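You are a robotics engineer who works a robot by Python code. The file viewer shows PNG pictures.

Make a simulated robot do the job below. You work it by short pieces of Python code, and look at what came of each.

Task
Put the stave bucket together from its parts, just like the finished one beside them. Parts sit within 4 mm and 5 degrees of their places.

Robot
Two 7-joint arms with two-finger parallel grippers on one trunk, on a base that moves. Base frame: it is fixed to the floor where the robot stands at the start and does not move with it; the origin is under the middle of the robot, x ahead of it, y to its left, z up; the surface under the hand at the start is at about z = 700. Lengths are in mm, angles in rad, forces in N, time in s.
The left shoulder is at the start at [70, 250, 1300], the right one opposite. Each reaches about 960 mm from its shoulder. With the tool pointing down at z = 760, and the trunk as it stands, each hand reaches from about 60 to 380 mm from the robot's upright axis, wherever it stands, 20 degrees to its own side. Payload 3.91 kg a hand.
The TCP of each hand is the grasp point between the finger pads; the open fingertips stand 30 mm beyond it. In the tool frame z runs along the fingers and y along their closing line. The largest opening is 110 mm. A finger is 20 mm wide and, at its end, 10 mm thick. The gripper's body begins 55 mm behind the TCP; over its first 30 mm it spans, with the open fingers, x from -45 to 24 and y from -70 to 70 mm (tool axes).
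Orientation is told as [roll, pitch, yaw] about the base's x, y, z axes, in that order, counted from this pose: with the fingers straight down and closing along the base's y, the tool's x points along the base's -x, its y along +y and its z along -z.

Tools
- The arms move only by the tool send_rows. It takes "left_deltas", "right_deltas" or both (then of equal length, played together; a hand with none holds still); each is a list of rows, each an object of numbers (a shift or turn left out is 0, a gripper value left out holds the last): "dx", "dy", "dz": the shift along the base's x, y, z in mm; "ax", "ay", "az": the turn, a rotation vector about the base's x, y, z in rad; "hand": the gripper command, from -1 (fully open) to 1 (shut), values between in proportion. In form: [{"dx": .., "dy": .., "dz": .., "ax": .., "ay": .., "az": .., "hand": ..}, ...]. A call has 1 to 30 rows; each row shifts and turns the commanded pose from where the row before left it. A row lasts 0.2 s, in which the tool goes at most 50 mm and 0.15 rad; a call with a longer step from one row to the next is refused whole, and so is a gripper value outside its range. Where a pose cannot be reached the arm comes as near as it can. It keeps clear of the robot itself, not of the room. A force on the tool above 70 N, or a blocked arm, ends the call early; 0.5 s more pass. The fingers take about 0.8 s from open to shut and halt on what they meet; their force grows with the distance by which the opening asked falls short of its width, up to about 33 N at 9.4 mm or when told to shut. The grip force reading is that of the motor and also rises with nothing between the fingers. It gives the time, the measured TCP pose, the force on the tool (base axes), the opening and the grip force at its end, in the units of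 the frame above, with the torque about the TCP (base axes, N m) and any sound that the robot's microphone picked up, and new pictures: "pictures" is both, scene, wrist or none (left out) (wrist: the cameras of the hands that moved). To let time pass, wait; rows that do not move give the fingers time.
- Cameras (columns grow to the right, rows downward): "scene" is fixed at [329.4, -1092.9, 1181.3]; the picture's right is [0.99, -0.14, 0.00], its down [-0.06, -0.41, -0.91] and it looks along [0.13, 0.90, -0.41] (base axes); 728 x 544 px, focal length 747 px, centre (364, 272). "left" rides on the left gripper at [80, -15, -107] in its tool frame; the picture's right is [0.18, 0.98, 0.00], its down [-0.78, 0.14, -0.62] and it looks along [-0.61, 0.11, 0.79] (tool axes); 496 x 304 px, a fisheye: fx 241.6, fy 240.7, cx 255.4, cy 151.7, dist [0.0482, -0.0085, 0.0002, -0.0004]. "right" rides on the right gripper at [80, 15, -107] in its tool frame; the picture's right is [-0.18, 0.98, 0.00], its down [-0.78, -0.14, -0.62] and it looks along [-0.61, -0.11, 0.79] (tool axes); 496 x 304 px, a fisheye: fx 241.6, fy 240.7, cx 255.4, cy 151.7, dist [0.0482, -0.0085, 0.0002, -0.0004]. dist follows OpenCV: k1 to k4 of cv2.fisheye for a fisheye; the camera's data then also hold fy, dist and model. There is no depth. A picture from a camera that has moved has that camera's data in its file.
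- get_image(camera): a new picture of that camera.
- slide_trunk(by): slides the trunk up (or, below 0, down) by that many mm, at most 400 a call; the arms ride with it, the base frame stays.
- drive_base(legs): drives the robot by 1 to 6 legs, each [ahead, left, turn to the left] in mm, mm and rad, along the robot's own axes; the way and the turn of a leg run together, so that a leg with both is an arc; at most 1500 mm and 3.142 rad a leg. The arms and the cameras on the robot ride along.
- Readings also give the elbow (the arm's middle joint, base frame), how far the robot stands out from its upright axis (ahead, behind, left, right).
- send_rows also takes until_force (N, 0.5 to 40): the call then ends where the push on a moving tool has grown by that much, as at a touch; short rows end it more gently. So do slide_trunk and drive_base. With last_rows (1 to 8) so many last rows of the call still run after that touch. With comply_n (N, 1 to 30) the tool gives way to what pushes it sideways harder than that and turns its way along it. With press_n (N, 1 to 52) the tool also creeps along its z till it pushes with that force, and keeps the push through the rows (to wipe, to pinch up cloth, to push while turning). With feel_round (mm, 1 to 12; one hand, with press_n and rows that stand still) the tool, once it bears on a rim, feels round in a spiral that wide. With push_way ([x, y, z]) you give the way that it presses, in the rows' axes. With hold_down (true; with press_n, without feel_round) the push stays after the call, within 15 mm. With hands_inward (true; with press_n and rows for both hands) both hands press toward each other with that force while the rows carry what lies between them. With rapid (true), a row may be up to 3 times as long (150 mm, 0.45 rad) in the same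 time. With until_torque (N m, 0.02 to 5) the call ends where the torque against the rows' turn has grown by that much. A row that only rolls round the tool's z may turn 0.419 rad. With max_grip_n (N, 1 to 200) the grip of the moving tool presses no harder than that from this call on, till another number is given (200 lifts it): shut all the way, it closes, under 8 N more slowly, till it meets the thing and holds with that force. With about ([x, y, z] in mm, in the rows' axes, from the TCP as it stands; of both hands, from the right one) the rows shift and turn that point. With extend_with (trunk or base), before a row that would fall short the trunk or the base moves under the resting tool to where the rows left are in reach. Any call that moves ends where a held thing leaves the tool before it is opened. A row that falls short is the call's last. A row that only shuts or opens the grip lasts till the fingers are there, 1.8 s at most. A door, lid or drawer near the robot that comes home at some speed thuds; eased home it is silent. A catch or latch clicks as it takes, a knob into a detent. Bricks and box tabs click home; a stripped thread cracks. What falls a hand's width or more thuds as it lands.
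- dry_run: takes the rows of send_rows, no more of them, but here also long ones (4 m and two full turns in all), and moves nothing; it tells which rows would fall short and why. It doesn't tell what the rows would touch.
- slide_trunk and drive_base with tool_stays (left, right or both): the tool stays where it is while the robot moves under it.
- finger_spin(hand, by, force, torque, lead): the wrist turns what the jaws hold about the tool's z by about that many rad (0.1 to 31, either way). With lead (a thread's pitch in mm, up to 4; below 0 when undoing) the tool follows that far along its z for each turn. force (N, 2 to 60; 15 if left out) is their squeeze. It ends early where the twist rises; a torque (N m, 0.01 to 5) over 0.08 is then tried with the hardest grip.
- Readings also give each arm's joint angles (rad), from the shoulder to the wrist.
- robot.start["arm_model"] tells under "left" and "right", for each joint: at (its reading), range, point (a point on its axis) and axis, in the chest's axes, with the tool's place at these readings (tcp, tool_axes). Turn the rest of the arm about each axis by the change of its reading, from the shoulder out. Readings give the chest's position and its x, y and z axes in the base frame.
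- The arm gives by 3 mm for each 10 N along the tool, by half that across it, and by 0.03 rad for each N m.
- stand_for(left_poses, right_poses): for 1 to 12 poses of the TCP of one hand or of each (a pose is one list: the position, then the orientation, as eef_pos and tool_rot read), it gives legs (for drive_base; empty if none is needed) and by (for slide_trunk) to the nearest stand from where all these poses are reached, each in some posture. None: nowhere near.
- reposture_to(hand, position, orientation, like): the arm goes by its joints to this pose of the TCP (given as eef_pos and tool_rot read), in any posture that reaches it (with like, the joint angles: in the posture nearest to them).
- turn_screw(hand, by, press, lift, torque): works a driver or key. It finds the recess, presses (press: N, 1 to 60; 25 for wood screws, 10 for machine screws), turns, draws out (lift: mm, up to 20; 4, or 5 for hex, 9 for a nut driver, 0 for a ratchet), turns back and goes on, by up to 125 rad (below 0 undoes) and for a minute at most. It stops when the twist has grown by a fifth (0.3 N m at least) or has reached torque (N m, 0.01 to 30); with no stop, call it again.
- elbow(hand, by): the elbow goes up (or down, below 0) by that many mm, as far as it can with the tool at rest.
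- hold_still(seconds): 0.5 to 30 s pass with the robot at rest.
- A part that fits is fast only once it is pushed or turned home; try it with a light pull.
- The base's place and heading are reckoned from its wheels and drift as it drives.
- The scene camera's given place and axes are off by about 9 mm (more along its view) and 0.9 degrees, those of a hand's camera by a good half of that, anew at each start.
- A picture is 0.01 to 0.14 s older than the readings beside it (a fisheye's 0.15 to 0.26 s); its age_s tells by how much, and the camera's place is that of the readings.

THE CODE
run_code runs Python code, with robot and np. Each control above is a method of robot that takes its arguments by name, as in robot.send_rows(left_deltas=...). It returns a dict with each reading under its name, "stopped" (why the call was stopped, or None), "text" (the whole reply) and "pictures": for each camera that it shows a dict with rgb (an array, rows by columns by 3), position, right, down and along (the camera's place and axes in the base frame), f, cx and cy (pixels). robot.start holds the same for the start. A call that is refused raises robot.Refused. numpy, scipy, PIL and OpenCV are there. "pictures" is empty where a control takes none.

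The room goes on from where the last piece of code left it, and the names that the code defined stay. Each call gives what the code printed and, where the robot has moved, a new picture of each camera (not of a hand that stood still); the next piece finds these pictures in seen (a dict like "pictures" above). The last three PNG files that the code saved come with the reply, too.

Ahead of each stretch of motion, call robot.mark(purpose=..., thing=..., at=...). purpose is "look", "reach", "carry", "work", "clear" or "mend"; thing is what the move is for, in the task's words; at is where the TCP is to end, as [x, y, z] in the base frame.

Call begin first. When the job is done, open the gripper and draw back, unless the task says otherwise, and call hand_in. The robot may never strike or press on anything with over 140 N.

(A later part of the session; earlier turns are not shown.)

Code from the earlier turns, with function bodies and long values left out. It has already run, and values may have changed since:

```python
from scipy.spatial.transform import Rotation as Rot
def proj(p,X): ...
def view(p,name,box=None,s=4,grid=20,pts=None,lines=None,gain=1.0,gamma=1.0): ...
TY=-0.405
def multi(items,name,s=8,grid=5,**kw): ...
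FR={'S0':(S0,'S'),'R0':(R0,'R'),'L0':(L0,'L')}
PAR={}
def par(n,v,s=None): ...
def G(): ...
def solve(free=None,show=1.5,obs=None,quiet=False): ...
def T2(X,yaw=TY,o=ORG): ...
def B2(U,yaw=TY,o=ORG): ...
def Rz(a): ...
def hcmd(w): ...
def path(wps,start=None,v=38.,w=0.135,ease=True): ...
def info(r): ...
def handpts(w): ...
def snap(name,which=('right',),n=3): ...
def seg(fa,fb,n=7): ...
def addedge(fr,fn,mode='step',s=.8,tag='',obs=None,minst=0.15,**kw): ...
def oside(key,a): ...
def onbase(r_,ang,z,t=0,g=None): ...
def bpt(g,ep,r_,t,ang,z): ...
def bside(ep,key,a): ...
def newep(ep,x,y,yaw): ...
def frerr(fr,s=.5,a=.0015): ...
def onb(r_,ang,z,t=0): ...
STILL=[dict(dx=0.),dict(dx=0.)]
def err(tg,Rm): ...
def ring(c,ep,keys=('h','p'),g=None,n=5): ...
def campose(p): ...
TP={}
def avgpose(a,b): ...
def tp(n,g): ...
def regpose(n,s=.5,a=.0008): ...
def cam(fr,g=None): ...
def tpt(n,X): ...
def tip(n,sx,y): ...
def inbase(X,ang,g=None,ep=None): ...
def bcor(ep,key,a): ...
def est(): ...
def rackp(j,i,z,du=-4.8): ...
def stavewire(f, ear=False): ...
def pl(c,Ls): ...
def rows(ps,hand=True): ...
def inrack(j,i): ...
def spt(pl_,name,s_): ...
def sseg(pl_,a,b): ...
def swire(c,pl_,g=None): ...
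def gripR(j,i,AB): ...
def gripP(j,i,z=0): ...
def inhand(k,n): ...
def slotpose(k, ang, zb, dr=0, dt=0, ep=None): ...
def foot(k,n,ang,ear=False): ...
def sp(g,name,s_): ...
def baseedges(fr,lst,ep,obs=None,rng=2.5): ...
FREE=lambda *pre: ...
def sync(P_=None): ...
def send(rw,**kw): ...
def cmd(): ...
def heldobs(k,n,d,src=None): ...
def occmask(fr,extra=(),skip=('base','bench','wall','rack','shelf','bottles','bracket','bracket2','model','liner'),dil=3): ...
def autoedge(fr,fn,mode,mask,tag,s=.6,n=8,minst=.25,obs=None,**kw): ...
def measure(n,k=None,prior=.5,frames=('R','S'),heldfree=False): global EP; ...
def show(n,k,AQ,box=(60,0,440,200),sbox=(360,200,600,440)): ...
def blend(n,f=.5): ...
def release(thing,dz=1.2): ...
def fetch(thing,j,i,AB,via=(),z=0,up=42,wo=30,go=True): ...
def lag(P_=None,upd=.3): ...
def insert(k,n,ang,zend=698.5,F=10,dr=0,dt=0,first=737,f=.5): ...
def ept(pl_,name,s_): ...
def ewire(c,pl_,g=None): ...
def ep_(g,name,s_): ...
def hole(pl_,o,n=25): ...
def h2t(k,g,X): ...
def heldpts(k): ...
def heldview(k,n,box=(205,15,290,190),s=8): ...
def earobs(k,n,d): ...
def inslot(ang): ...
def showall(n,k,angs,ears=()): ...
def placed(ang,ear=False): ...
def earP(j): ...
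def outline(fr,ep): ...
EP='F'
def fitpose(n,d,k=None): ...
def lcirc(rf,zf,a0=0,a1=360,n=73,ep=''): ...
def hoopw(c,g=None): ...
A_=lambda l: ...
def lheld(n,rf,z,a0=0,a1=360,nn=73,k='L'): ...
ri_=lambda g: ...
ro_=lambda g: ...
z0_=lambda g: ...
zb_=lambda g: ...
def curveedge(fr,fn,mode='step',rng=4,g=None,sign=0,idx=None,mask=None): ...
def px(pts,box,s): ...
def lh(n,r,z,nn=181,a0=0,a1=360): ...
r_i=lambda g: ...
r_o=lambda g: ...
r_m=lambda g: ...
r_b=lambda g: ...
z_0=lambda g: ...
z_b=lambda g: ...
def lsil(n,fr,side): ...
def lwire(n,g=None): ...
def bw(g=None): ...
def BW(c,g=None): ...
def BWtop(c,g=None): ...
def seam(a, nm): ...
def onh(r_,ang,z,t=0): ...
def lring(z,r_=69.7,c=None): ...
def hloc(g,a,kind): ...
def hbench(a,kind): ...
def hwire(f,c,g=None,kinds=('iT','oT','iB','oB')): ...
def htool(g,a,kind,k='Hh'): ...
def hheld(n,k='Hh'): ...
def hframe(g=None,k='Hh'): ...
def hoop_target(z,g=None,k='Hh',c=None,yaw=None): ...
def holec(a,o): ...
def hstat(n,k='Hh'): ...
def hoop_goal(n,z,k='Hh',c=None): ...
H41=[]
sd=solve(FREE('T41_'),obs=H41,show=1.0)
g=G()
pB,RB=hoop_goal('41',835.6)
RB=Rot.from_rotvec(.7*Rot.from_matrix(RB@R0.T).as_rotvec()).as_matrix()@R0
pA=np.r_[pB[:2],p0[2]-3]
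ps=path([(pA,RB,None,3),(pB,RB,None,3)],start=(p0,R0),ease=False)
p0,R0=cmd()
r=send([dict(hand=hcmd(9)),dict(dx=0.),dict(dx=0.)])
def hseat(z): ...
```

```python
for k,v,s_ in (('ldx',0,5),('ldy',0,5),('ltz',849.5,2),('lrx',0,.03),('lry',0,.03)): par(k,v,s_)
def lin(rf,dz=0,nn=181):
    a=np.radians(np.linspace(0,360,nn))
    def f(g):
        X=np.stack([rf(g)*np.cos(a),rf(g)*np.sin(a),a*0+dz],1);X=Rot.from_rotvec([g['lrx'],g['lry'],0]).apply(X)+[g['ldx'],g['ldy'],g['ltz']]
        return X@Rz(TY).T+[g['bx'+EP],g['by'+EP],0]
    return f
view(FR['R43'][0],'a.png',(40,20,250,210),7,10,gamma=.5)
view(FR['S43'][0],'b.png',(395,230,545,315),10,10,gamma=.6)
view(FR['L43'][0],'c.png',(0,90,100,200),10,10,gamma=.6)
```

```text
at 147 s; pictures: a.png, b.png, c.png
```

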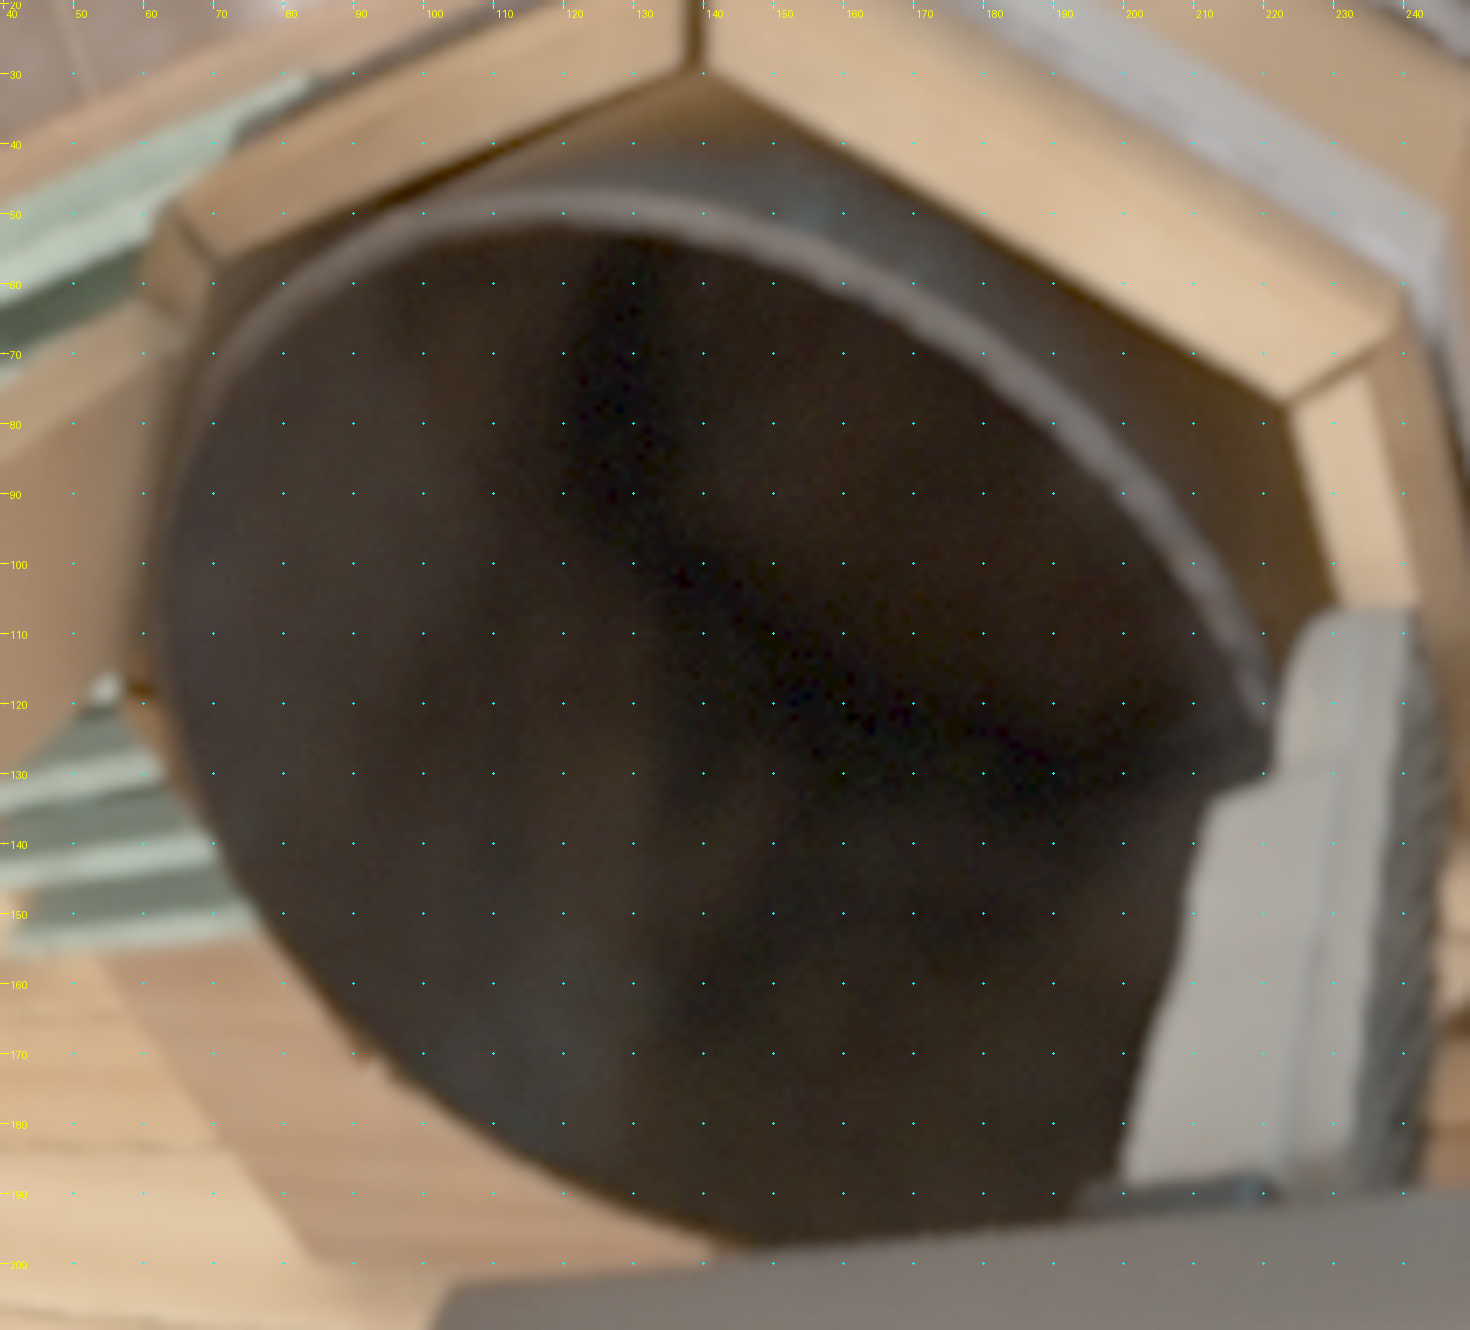

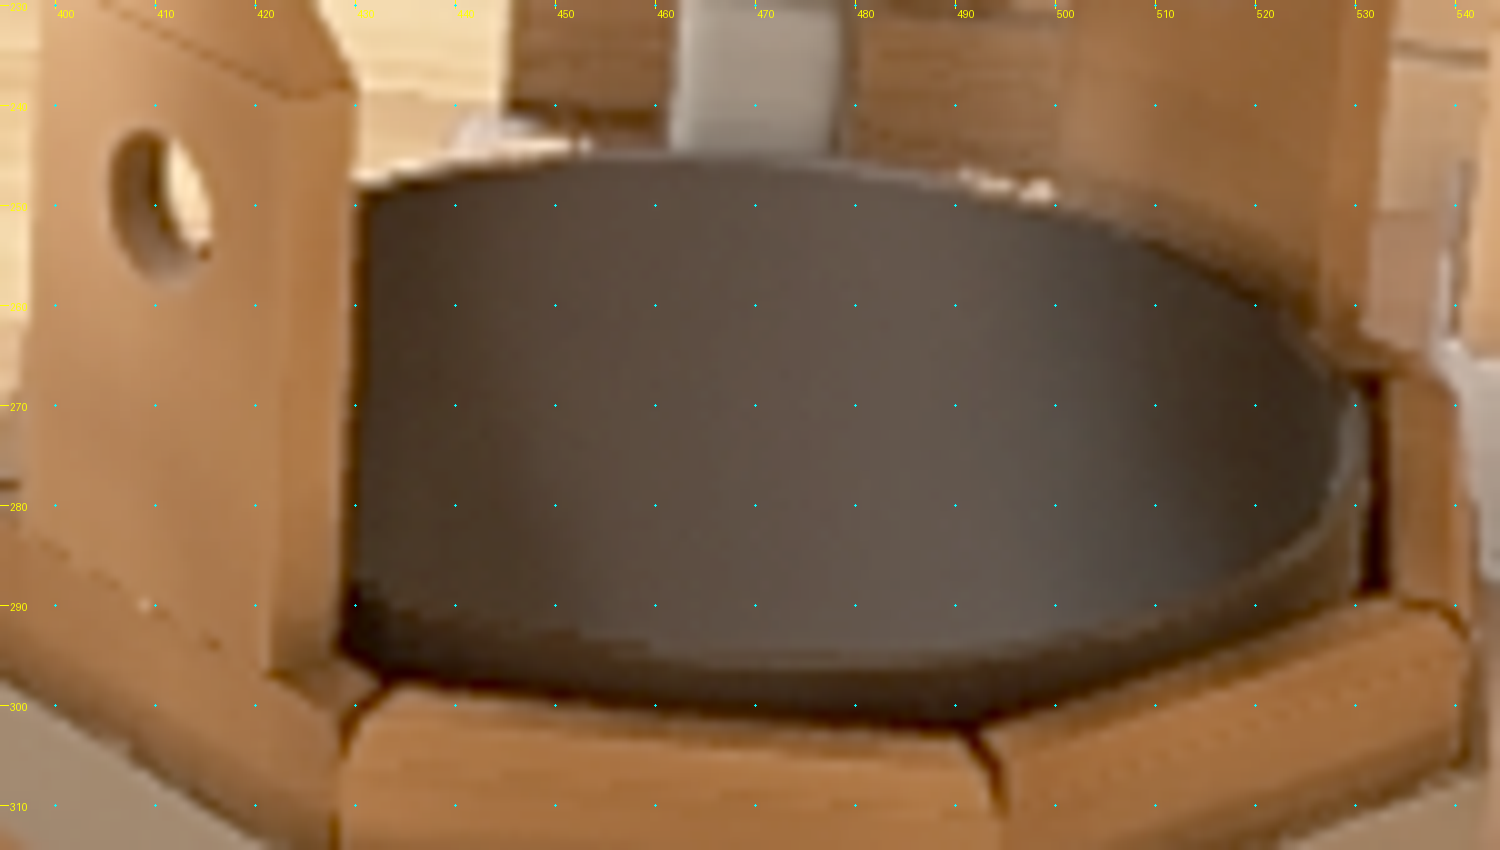

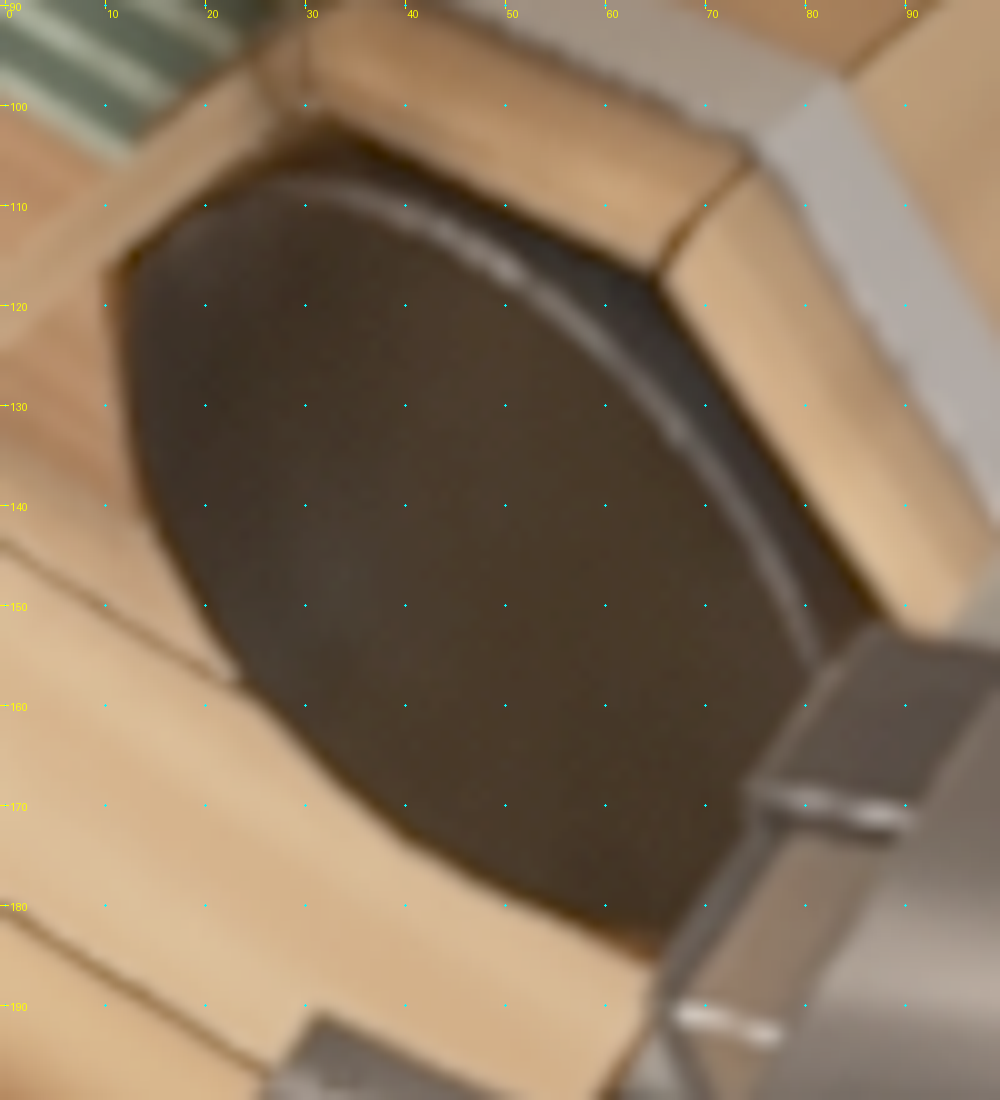

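```python
LO=[]
LO.append(('R43',lin(r_m),px([(215,365),(290,285),(400,222),(520,204),(640,206),(760,236),(880,290),(1000,368),(1120,470),(1200,580),(1255,700)],(40,20),7),.6,'rim'))
LO.append(('S43',lin(r_m),px([(620,158),(720,156),(820,163),(920,178),(1100,220),(1352,430),(1320,520),(1240,583),(1120,628),(1000,652),(880,664),(740,664),(620,652)],(395,230),10),.4,'rim'))
LO.append(('L43',lin(r_m),px([(290,185),(400,208),(505,265),(600,343),(677,433),(750,535),(810,650)],(0,90),10),.6,'rim'))
for a,uv in {135:(692,72),90:(1285,405),180:(222,268),225:(158,692)}.items(): LO.append(('R43',seam(a,'it'),px([uv],(40,20),7)[0],.8,f'seam{a}'))
LO.append(('L43',seam(135,'it'),px([(655,280)],(0,90),10)[0],.6,'s135'))
for i in range(3): PAR[f'T43_{i}'][2]=1.2
sd=solve(['ldx','ldy','ltz','lrx','lry']+FREE('T43_'),obs=LO,show=1.0);g=G();print({k:(round(g[k],3),round(sd[k],3)) for k in sd})
P_,Rm=tp('43',g);print('TCP in bucket',T2(P_)-T2(onb(0,0,0)), cmd()[0]-P_)
view(FR['R43'][0],'a.png',(40,20,250,210),6,10,gamma=.5,lines=[proj(cam('R43'),lin(f)(g)) for f in(r_i,r_o)]+BWtop(cam('R43')))
```

```text
off R43 rim (np.float64(-0.29), np.float64(0.52))
  off S43 rim (np.float64(-0.25), np.float64(0.51))
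  off R43 seam135 [-0.18 -1.54]
  off R43 seam90 [-0.04 -1.22]
  off R43 seam180 [-1.29 -0.71]
{'T43_0': (0.95, np.float64(0.317)), 'T43_1': (0.096, np.float64(0.494)), 'T43_2': (-1.115, np.float64(0.746)), 'T43_3': (0.0, np.float64(0.001)), 'T43_4': (-0.0, np.float64(0.001)), 'T43_5': (0.0, np.float64(0.001)), 'ldx': (0.15, np.float64(0.417)), 'ldy': (-3.898, np.float64(0.364)), 'ltz': (848.647, np.float64(0.179)), 'lrx': (0.01, np.float64(0.003)), 'lry': (0.004, np.float64(0.007))}
TCP in bucket [ -5.22  85.36 873.56] [-0.62  1.55  1.56]
at 147 s; pictures: a.png
```

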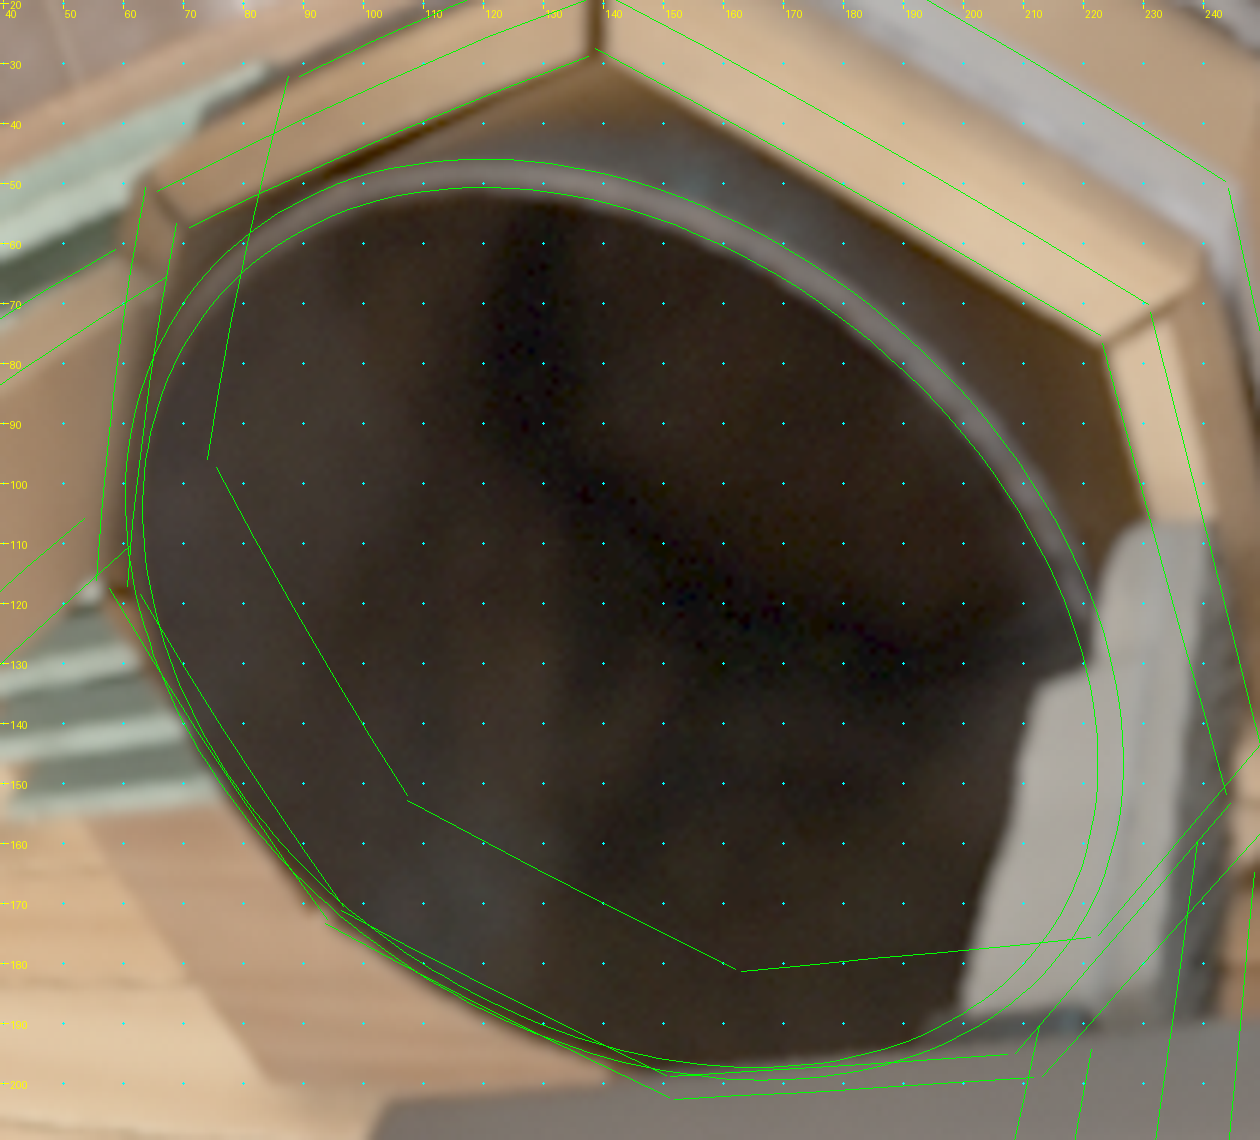

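```python
multi([(FR['R35'][0],(150,90,230,160),dict(gamma=.7)),(FR['R33'][0],(180,45,260,115),dict(gamma=.7))],'a.png',s=9.5,grid=10)
view(FR['S43'][0],'b.png',(570,325,640,455),10,10,gamma=.8)
view(FR['R32'][0],'c.png',(30,30,170,125),10,10,gamma=.6)
```

```text
at 147 s; pictures: a.png, b.png, c.png
```

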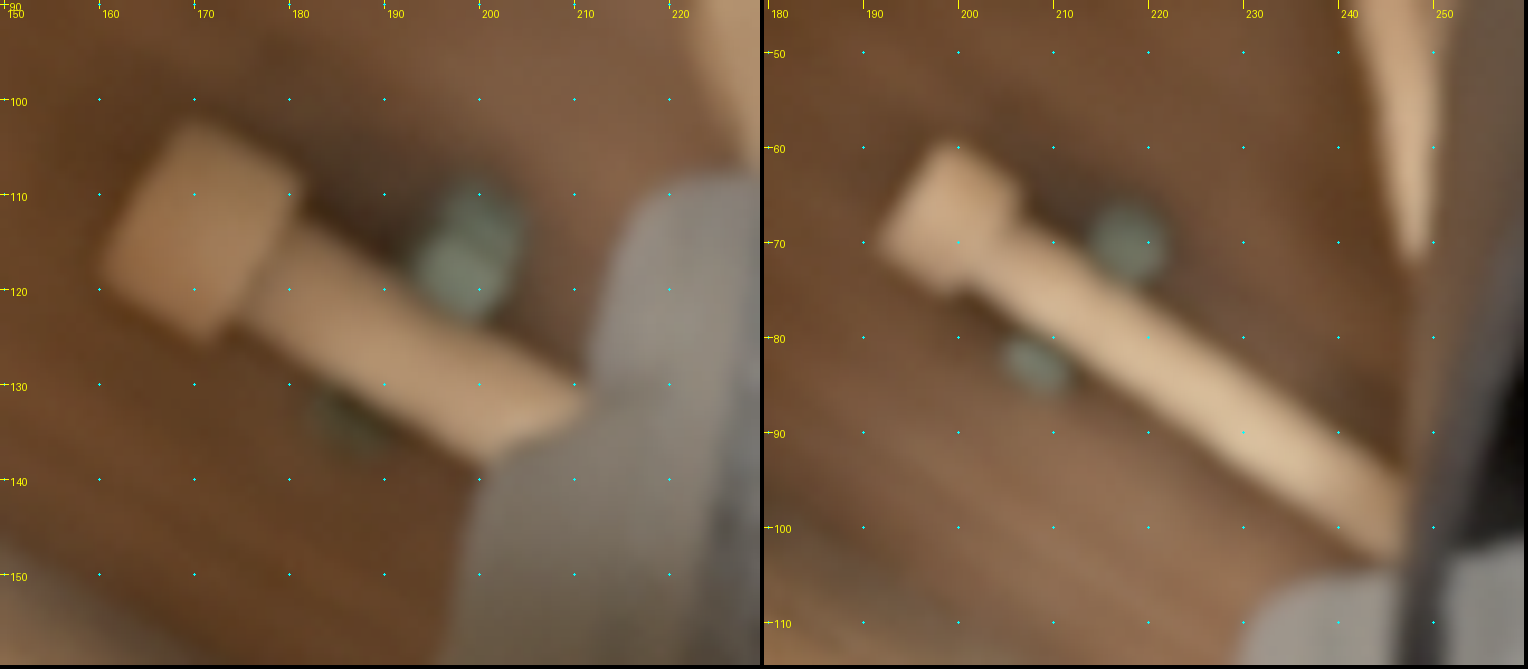

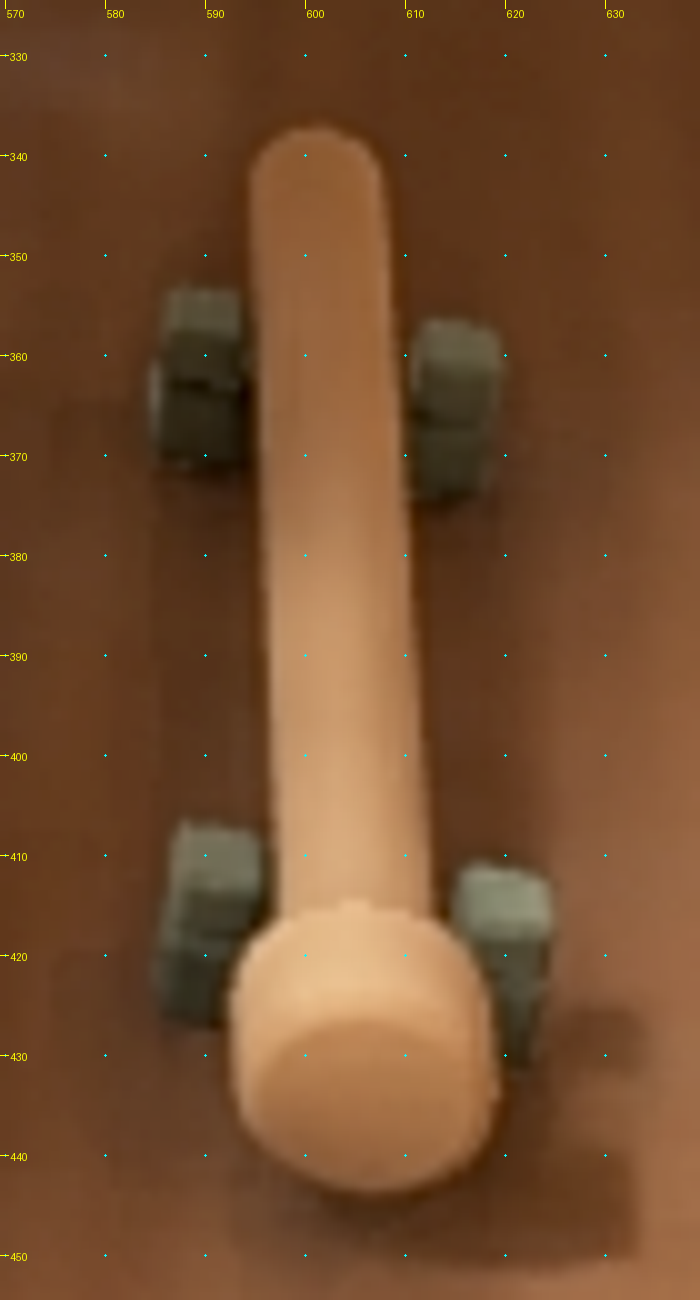

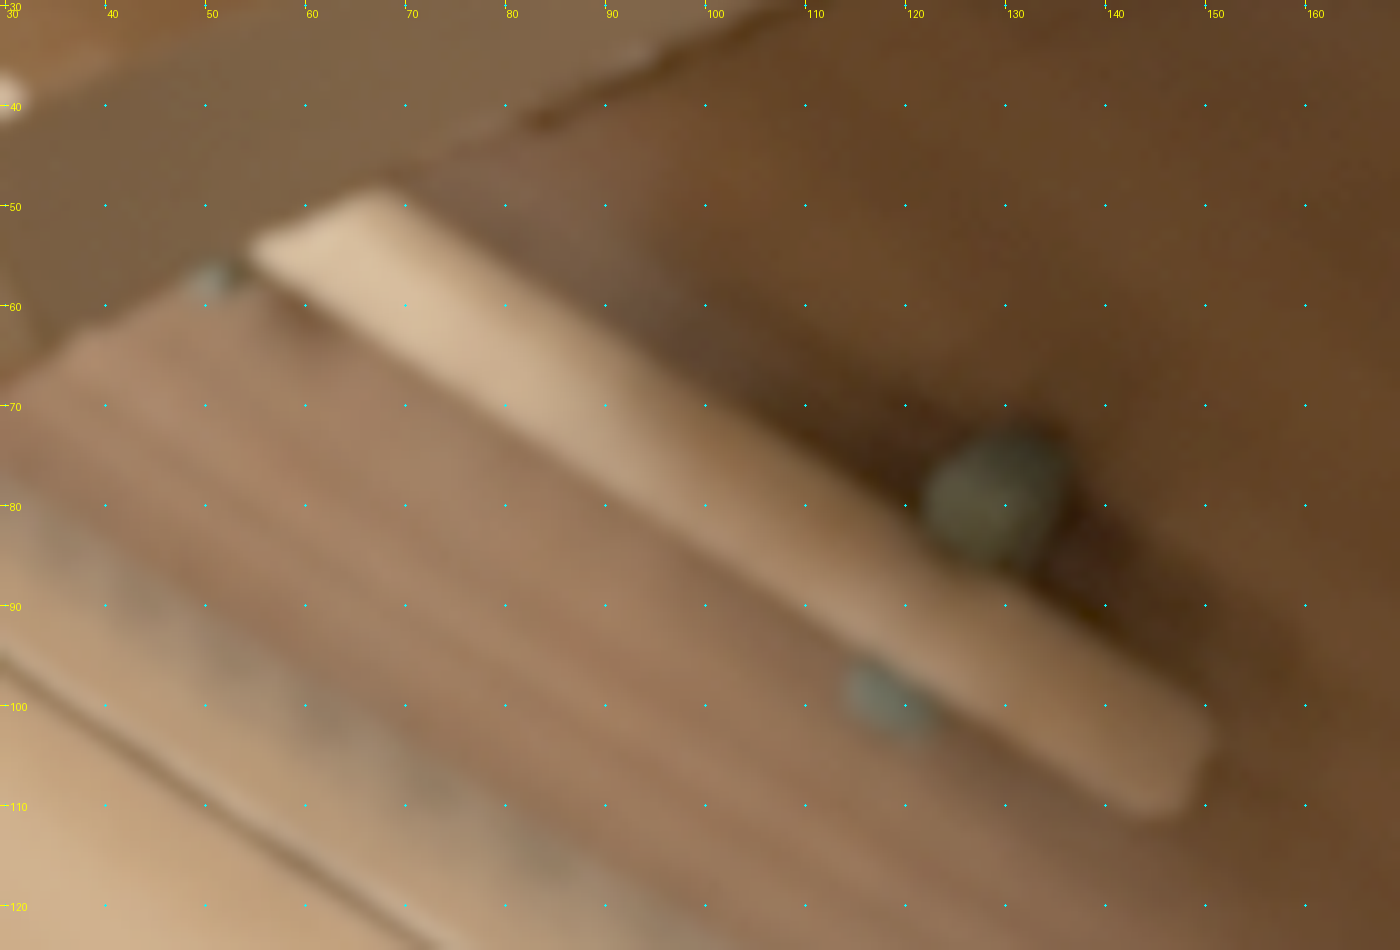

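```python
for k,v,s_ in (('pu',129,None),('pv',-72,None),('pz',722,None),('pyaw',0,.05),('ppit',0,.005),('phl',15,None),('pL',190,None),('phr',13,None),('psr',7.3,None)): par(k,v,s_)
def pinbench(g):
    d=np.array([-np.sin(g['pyaw']),np.cos(g['pyaw']),g['ppit']]);return B2([g['pu'],g['pv'],g['pz']]),Rz(TY)@(d/np.linalg.norm(d))
def psil(ax,fr,rk,s0,s1,side,nn=12):
    def f(g):
        a,d=ax(g);c=cam(fr,g)['position'];w=c-a;w=w-d*(w@d);D=np.linalg.norm(w);w/=D;e=np.cross(d,w);ca=g[rk]/D
        p=a+g[rk]*(ca*w+side*np.sqrt(1-ca*ca)*e)
        out=p+np.linspace(s0(g),s1(g),nn)[:,None]*d
        return out if nn>1 else out[0]
    return f
def pring(ax,rk,s0,nn=49,dr=0):
    def f(g):
        a,d=ax(g);e=np.cross(d,[0,0,1.]);e/=np.linalg.norm(e);w=np.cross(d,e);t=np.linspace(0,2*np.pi,nn)[:,None]
        return a+s0(g)*d+(g[rk]+dr)*(np.cos(t)*e+np.sin(t)*w)
    return f
S0=lambda g:0.;SH=lambda g:g['phl'];SL_=lambda g:g['pL']
def ppt(ax,s0): return lambda g:ax(g)[0]+s0(g)*ax(g)[1]
def pwire(ax,fr,g=None):
    g=g or G();c=cam(fr,g)
    return [proj(c,psil(ax,fr,rk,a,b,s_)(g)) for rk,a,b in(('phr',S0,SH),('psr',SH,SL_)) for s_ in(1,-1)]+[proj(c,pring(ax,rk,a)(g)) for rk,a in(('phr',S0),('phr',SH),('psr',SL_))]
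def side_of(ax,fr,rk,uv):
    g=G();dd=[np.linalg.norm(proj(cam(fr),psil(ax,fr,rk,S0,SL_,s_,200)(g))-np.mean(np.atleast_2d(uv),0),axis=1).min() for s_ in(1,-1)];return (1,-1)[int(np.argmin(dd))]
PO=[]
def addpair(L,ax,fr,rk,s0,s1,A,B,s=.6,tag=''):
    # A and B are picks on the two opposite outlines; order them by the model's sides
    g=G();c=cam(fr);m=[proj(c,psil(ax,fr,rk,s0,s1,s_,5)(g)).mean(0) for s_ in(1,-1)]
    ax2=proj(c,ppt(ax,SL_)(g))[0]-proj(c,ppt(ax,S0)(g))[0];nrm=np.array([-ax2[1],ax2[0]])
    A=np.array(A,float);B=np.array(B,float)
    sg=np.sign((m[0]-m[1])@nrm)*np.sign((np.atleast_2d(A)[0]-np.atleast_2d(B)[0])@nrm)
    for uv,s_ in((A,sg),(B,-sg)): L.append((fr,psil(ax,fr,rk,s0,s1,s_,1 if uv.ndim==1 else 14),uv,s,tag))
addpair(PO,pinbench,'R35','phr',S0,S0,(170,101.9),(160,118.4),.8,'rear');addpair(PO,pinbench,'R35','phr',SH,SH,(181.9,109),(171.1,126.1),.8,'front')
addpair(PO,pinbench,'R35','psr',SH,SL_,[(182.1,112.9),(191.6,119.3),(209.5,130)],[(174.8,123.7),(186.3,130.8),(199,137.9)],.6,'sh')
addpair(PO,pinbench,'R33','phr',S0,S0,(198.9,59),(191.2,70.3),.8,'rear');addpair(PO,pinbench,'R33','phr',SH,SH,(207,64.2),(198.6,75.9),.8,'front')
addpair(PO,pinbench,'R33','psr',SH,SL_,[(208.6,68.5),(230.7,83.7),(246.4,94.5)],[(202.8,75.9),(225.4,90.5),(244.3,103.4)],.6,'sh')
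addpair(PO,pinbench,'S43','psr',SH,SL_,[(594.5,344.5),(595.7,376.5),(597.3,412.5)],[(608,344.5),(610.6,376.5),(612.7,412.5)],.4,'sh')
addpair(PO,pinbench,'S43','phr',S0,SH,[(592.6,427.5)],[(619.2,430.5)],.4,'hd')
addpair(PO,pinbench,'R32','psr',SH,SL_,[(79.5,55),(109.5,74.2),(144.5,95.5)],[(59.5,58.3),(99.5,84.3),(139.5,108.5)],.7,'sh')
PO.append(('R32',ppt(pinbench,SL_),np.array((149.2,107)),1.,'tip'))
PO.append(('S43',pring(pinbench,'phr',SH),np.array([(605,414.7)]),.5,'hf'));PO.append(('S43',pring(pinbench,'phr',S0),np.array([(607,443.8),(606,425.9)]),.6,'hr'))
PO.append(('S43',pring(pinbench,'psr',SL_,dr=-1),np.array([(601,337.2)]),.7,'tip'))
PK=['pu','pv','pz','pyaw','ppit','phl','pL','phr','psr']
sd=solve(PK+FREE('T35_'),obs=PO,show=1.0);g=G();print({k:(round(g[k],3),round(sd[k],3)) for k in PK})
multi([(FR['R35'][0],(150,90,230,160),dict(gamma=.7,lines=pwire(pinbench,'R35'))),(FR['R33'][0],(180,45,260,115),dict(gamma=.7,lines=pwire(pinbench,'R33')))],'a.png',s=7,grid=10)
view(FR['S43'][0],'b.png',(570,325,640,455),7,10,gamma=.8,lines=pwire(pinbench,'S43'))
view(FR['R32'][0],'c.png',(10,25,170,125),7,10,gamma=.6,lines=pwire(pinbench,'R32'))
print(g['hr'],g['hz'],g['ei'],g['eu'])
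```

```text
off R32 sh (np.float64(1.08), np.float64(0.22))
  off R32 sh (np.float64(0.7), np.float64(0.35))
  off S43 hr [-2.24 -0.88]
{'pu': (133.671, np.float64(0.282)), 'pv': (-71.586, np.float64(0.697)), 'pz': (719.076, np.float64(0.664)), 'pyaw': (0.004, np.float64(0.002)), 'ppit': (-0.008, np.float64(0.005)), 'phl': (18.166, np.float64(0.847)), 'pL': (203.394, np.float64(1.346)), 'phr': (13.052, np.float64(0.257)), 'psr': (8.281, np.float64(0.159))}
8.747728232975383 45.2404570379789 0.9 9.5
at 147 s; pictures: a.png, b.png, c.png
```

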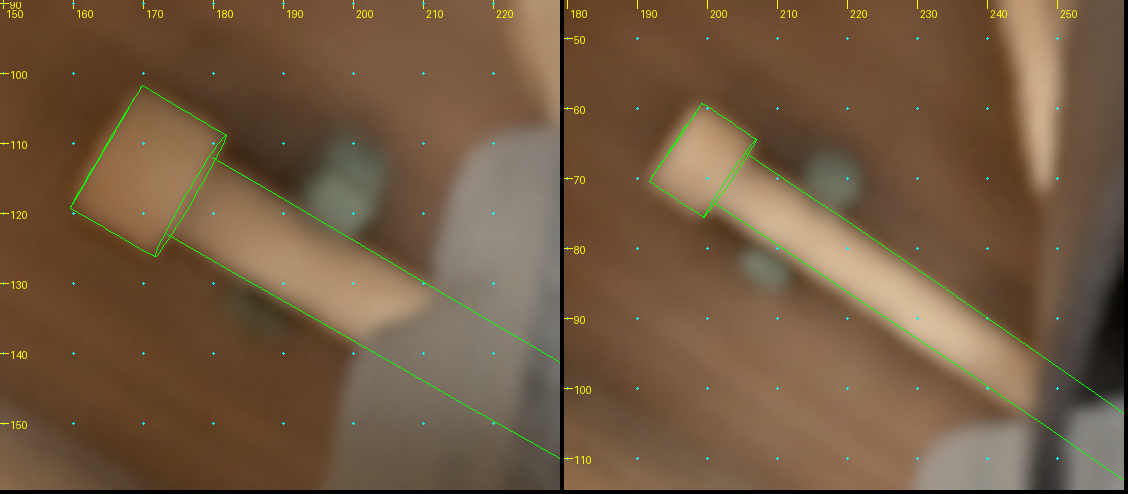

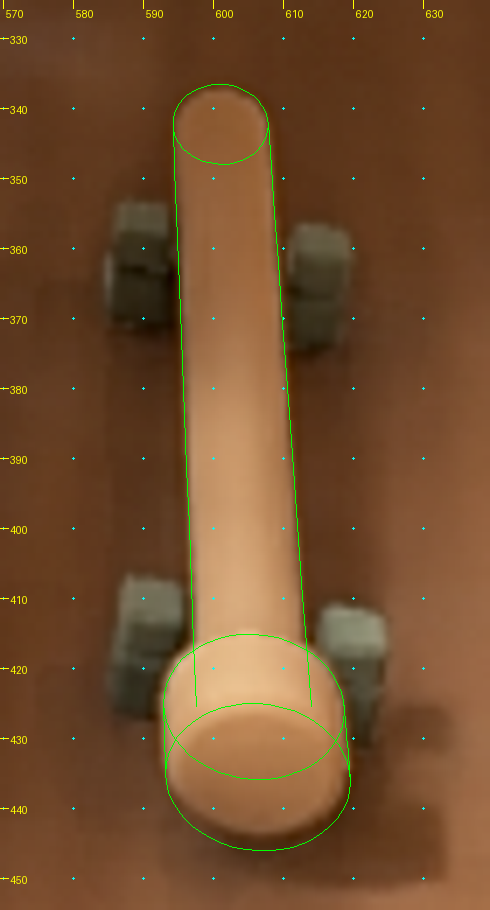

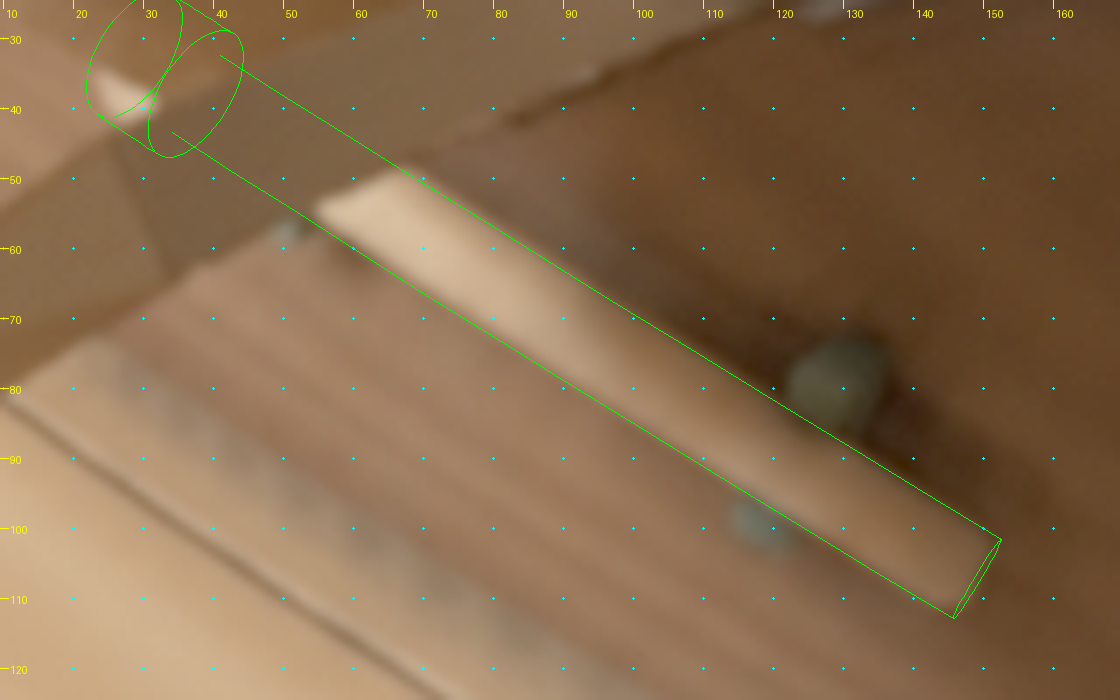

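```python
g=G();X=B2([130,365,888])
L=[]
for fr in FR:
    if fr[0]!='R' or fr[1:] not in TP: continue
    c=cam(fr,g);q=proj(c,X)[0];dist=np.linalg.norm(c['position']-X)
    q2=proj(c,np.array([B2([130+90*np.cos(a),365+90*np.sin(a),888]) for a in np.arange(8)*np.pi/4]))
    if (X-c['position'])@c['along']>0 and 0<q[0]<496 and 0<q[1]<260: L.append(fr);print(fr,q.round(0),round(dist),q2.min(0).round(0),q2.max(0).round(0))
view(FR['S43'][0],'b.png',(535,120,645,230),11,10,gamma=.8)
view(FR['R40'][0],'a.png',(350,70,496,240),7,10,gamma=.7)
```

```text
R0 [463. 225.] 659 [431. 199.] [494. 247.]
R13 [476. 238.] 370 [419. 189.] [530. 272.]
R33 [362. 221.] 549 [321. 193.] [398. 242.]
R40 [449. 194.] 392 [396. 144.] [498. 230.]
R41 [470. 242.] 361 [411. 194.] [527. 274.]
R42 [475. 251.] 357 [415. 203.] [533. 283.]
R43 [477. 250.] 356 [416. 202.] [535. 282.]
at 147 s; pictures: b.png, a.png
```

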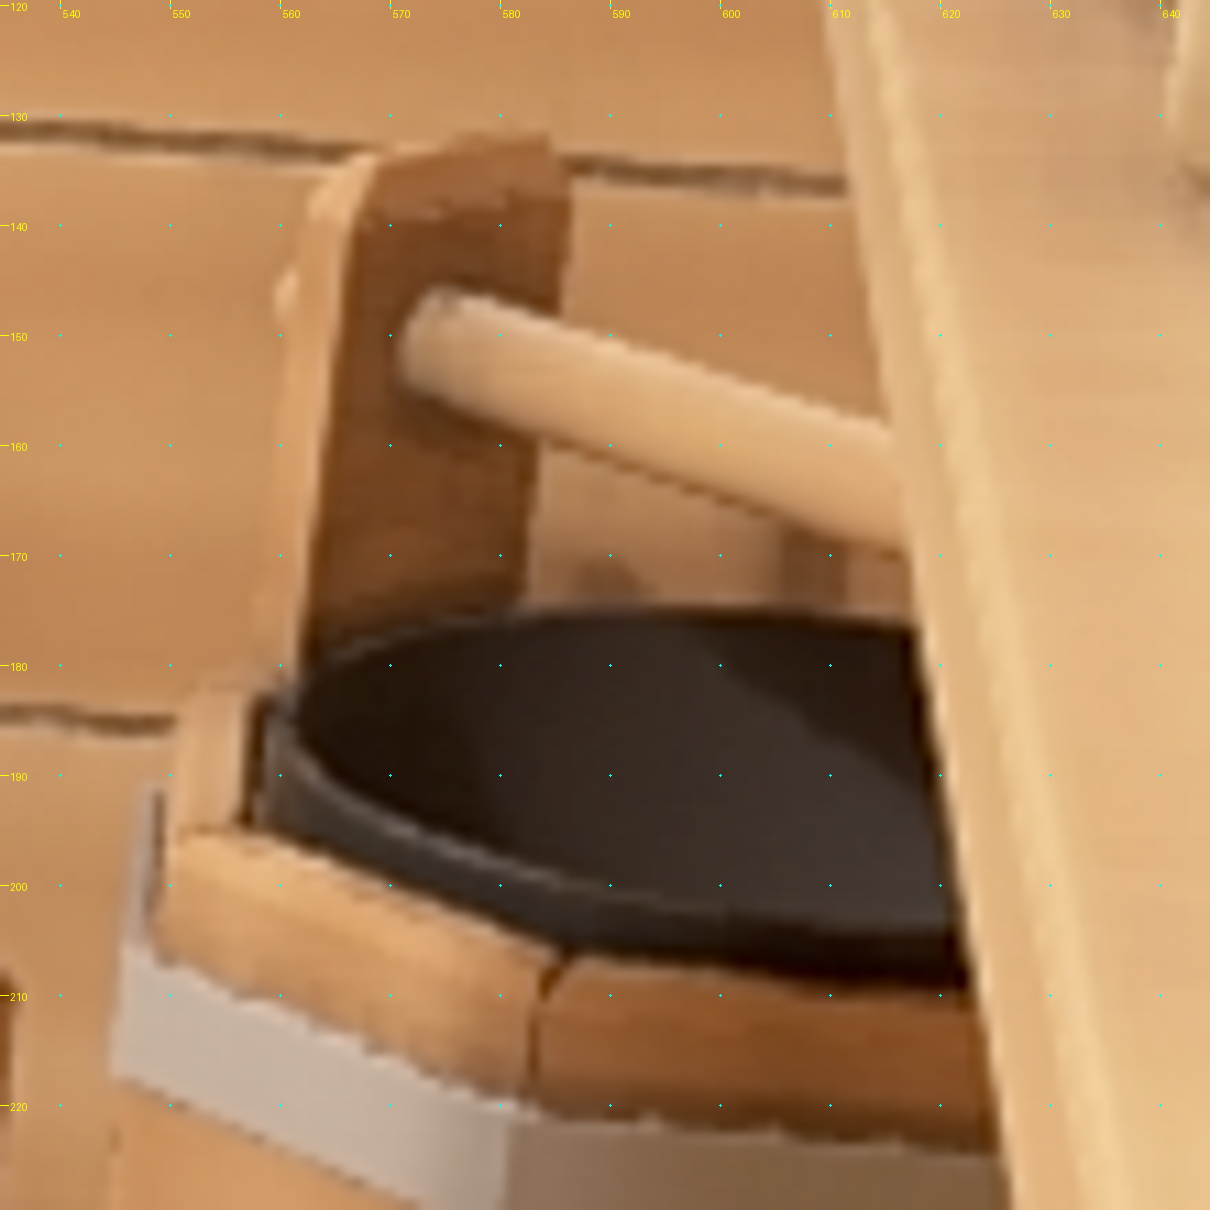

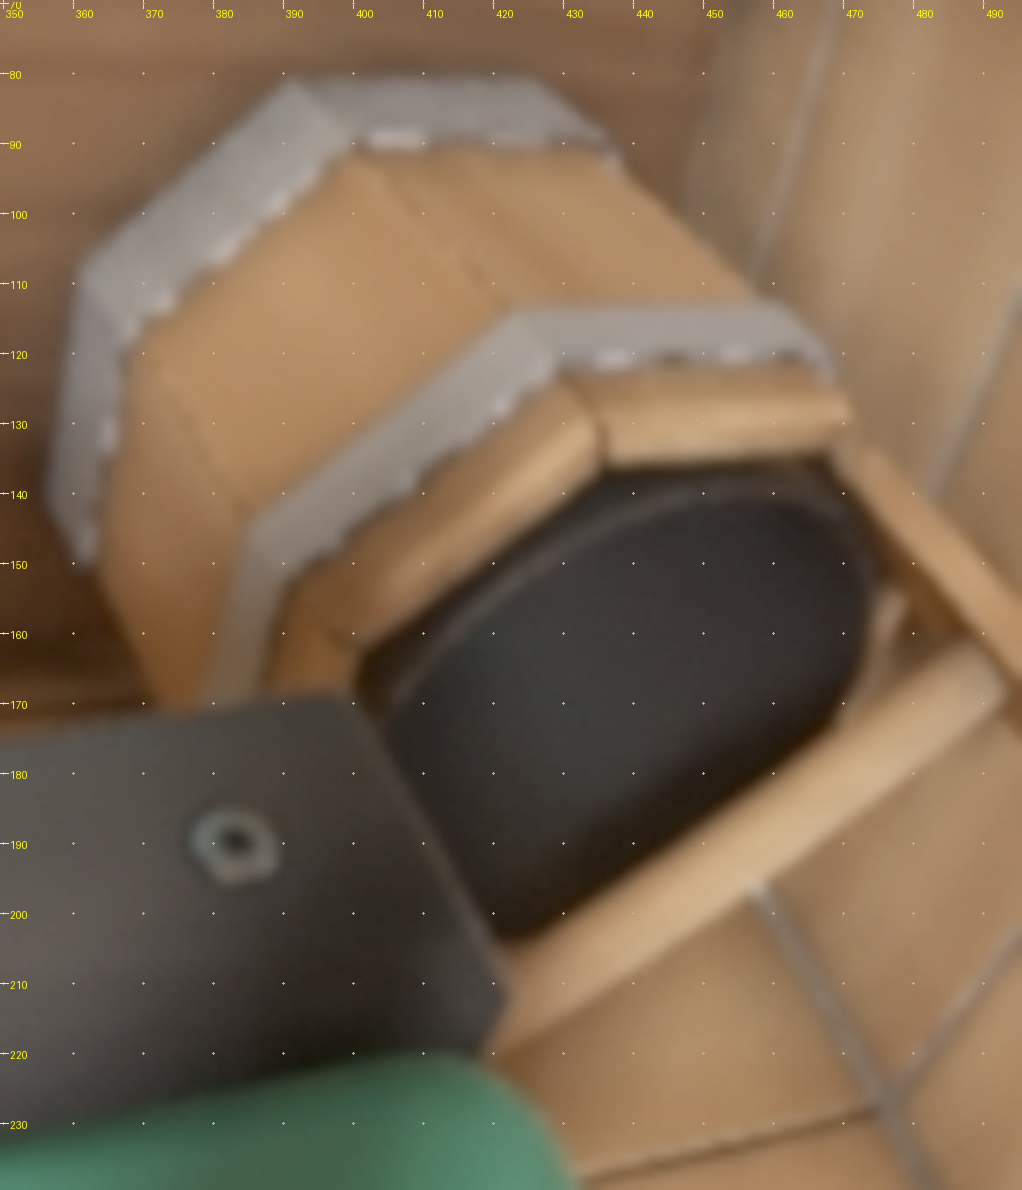

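```python
g=G()
par('bxM',B2([130,365,0])[0],None);par('byM',B2([130,365,0])[1],None);par('byawM',TY,None);par('mprot',15,None)
def mst(a): return lambda g,X:bpt(g,'M',73+X[0],X[1],a,843.3+X[2])
def mseam(a,nm): return lambda g:(mst(a)(g,sp(g,nm,1))+mst(a+45)(g,sp(g,nm,-1)))/2
def mhoop(a,kind): return lambda g:Rz(g['byawM'])@hloc(g,a,kind)+[g['bxM'],g['byM'],808]
MO=[('S43',mhoop(202.5,'oB'),np.array((544.7,217)),.6,'a'),('S43',mhoop(247.5,'oT'),np.array((582.6,220.9)),.6,'b'),('S43',mseam(225,'it'),np.array((586.5,206.3)),1,'c')]
q={s_:proj(cam('S43'),mst(135)(g,ep_(g,'ki',s_)))[0] for s_ in(1,-1)};sl=1 if q[1][0]<q[-1][0] else -1
for nm,s_,uv in(('ki',sl,(567.2,140.2)),('ki',-sl,(586.5,137.7)),('ti',sl,(568.9,134.5)),('ti',-sl,(584.3,131.8))): MO.append(('S43',ept(mst(135),nm,s_),np.array(uv),.7,nm))
for a,uv in((202.5,(423.8,114.1)),(247.5,(384.8,144.8)),(157.5,(460.6,112.8))): MO.append(('R40',mhoop(a,'oB'),np.array(uv),1.2,'h'))
for a,uv in((180,(435.6,135.5)),(225,(401.2,162.4)),(135,(467.8,134.5))): MO.append(('R40',mseam(a,'it'),np.array(uv),1.2,'s'))
sd=solve(['bxM','byM','byawM'],obs=MO,show=1.0);g=G();print(T2([g['bxM'],g['byM'],0]),np.degrees(g['byawM']-TY))
def mpin(prot):
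    def ax(g):
        tip=mst(135)(g,[g['eu']+prot,0,g['hz']-.7]);d=tip-mst(135)(g,[0,0,g['hz']-.7]);d/=np.linalg.norm(d);return tip-g['pL']*d,d
    return ax
multi([(FR['S43'][0],(550,125,600,175),dict(gamma=.9,lines=ewire(cam('S43'),mst(135))[:6]+pwire(mpin(p_),'S43')[2:4]+[proj(cam('S43'),pring(mpin(p_),'psr',SL_,dr=-1.5)(g))])) for p_ in(8,14,19)]+[(FR['S43'][0],(550,125,600,175),dict(gamma=.9))],'b.png',s=13,grid=10)
multi([(FR[k][0],(400,170,496,290),dict(gamma=.7,lines=pwire(mpin(18),k))) for k in('R0','R13')],'a.png',s=7,grid=20)
```

```text
Traceback (most recent call last):
  File "code110", line 7, in <module>
    q={s_:proj(cam('S43'),mst(135)(g,ep_(g,'ki',s_)))[0] for s_ in(1,-1)};sl=1 if q[1][0]<q[-1][0] else -1
                          ~~~~~~~~^^^^^^^^^^^^^^^^^^
  File "code110", line 3, in <lambda>
    def mst(a): return lambda g,X:bpt(g,'M',73+X[0],X[1],a,843.3+X[2])
                                  ~~~^^^^^^^^^^^^^^^^^^^^^^^^^^^^^^^^^
  File "code18", line 3, in bpt
    return B2([r_,t,z],g['byaw'+ep]+np.radians(ang),(g['bx'+ep],g['by'+ep]))
                       ~^^^^^^^^^^^
KeyError: 'byawM'
at 147 s; pictures: none, as the robot has not moved
```

```python
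g=G()
q={s_:proj(cam('S43'),mst(135)(g,ep_(g,'ki',s_)))[0] for s_ in(1,-1)};sl=1 if q[1][0]<q[-1][0] else -1
for nm,s_,uv in(('ki',sl,(567.2,140.2)),('ki',-sl,(586.5,137.7)),('ti',sl,(568.9,134.5)),('ti',-sl,(584.3,131.8))): MO.append(('S43',ept(mst(135),nm,s_),np.array(uv),.7,nm))
for a,uv in((202.5,(423.8,114.1)),(247.5,(384.8,144.8)),(157.5,(460.6,112.8))): MO.append(('R40',mhoop(a,'oB'),np.array(uv),1.2,'h'))
for a,uv in((180,(435.6,135.5)),(225,(401.2,162.4)),(135,(467.8,134.5))): MO.append(('R40',mseam(a,'it'),np.array(uv),1.2,'s'))
sd=solve(['bxM','byM','byawM'],obs=MO,show=1.0);g=G();print(T2([g['bxM'],g['byM'],0]),np.degrees(g['byawM']-TY))
def mpin(prot):
    def ax(g):
        tip=mst(135)(g,[g['eu']+prot,0,g['hz']-.7]);d=tip-mst(135)(g,[0,0,g['hz']-.7]);d/=np.linalg.norm(d);return tip-g['pL']*d,d
    return ax
multi([(FR['S43'][0],(550,125,600,175),dict(gamma=.9,lines=ewire(cam('S43'),mst(135))[:6]+pwire(mpin(p_),'S43')[2:4]+[proj(cam('S43'),pring(mpin(p_),'psr',SL_,dr=-1.5)(g))])) for p_ in(8,14,19)]+[(FR['S43'][0],(550,125,600,175),dict(gamma=.9))],'b.png',s=13,grid=10)
multi([(FR[k][0],(400,170,496,290),dict(gamma=.7,lines=pwire(mpin(18),k))) for k in('R0','R13')],'a.png',s=7,grid=20)
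```

```text
off S43 ki [ 0.81 -1.94]
  off S43 ti [ 0.54 -1.12]
  off R40 h [-1.34 -0.57]
  off R40 s [ 0.13 -1.37]
[131.05 366.17   0.  ] 0.5497442698116792
at 147 s; pictures: b.png, a.png
```

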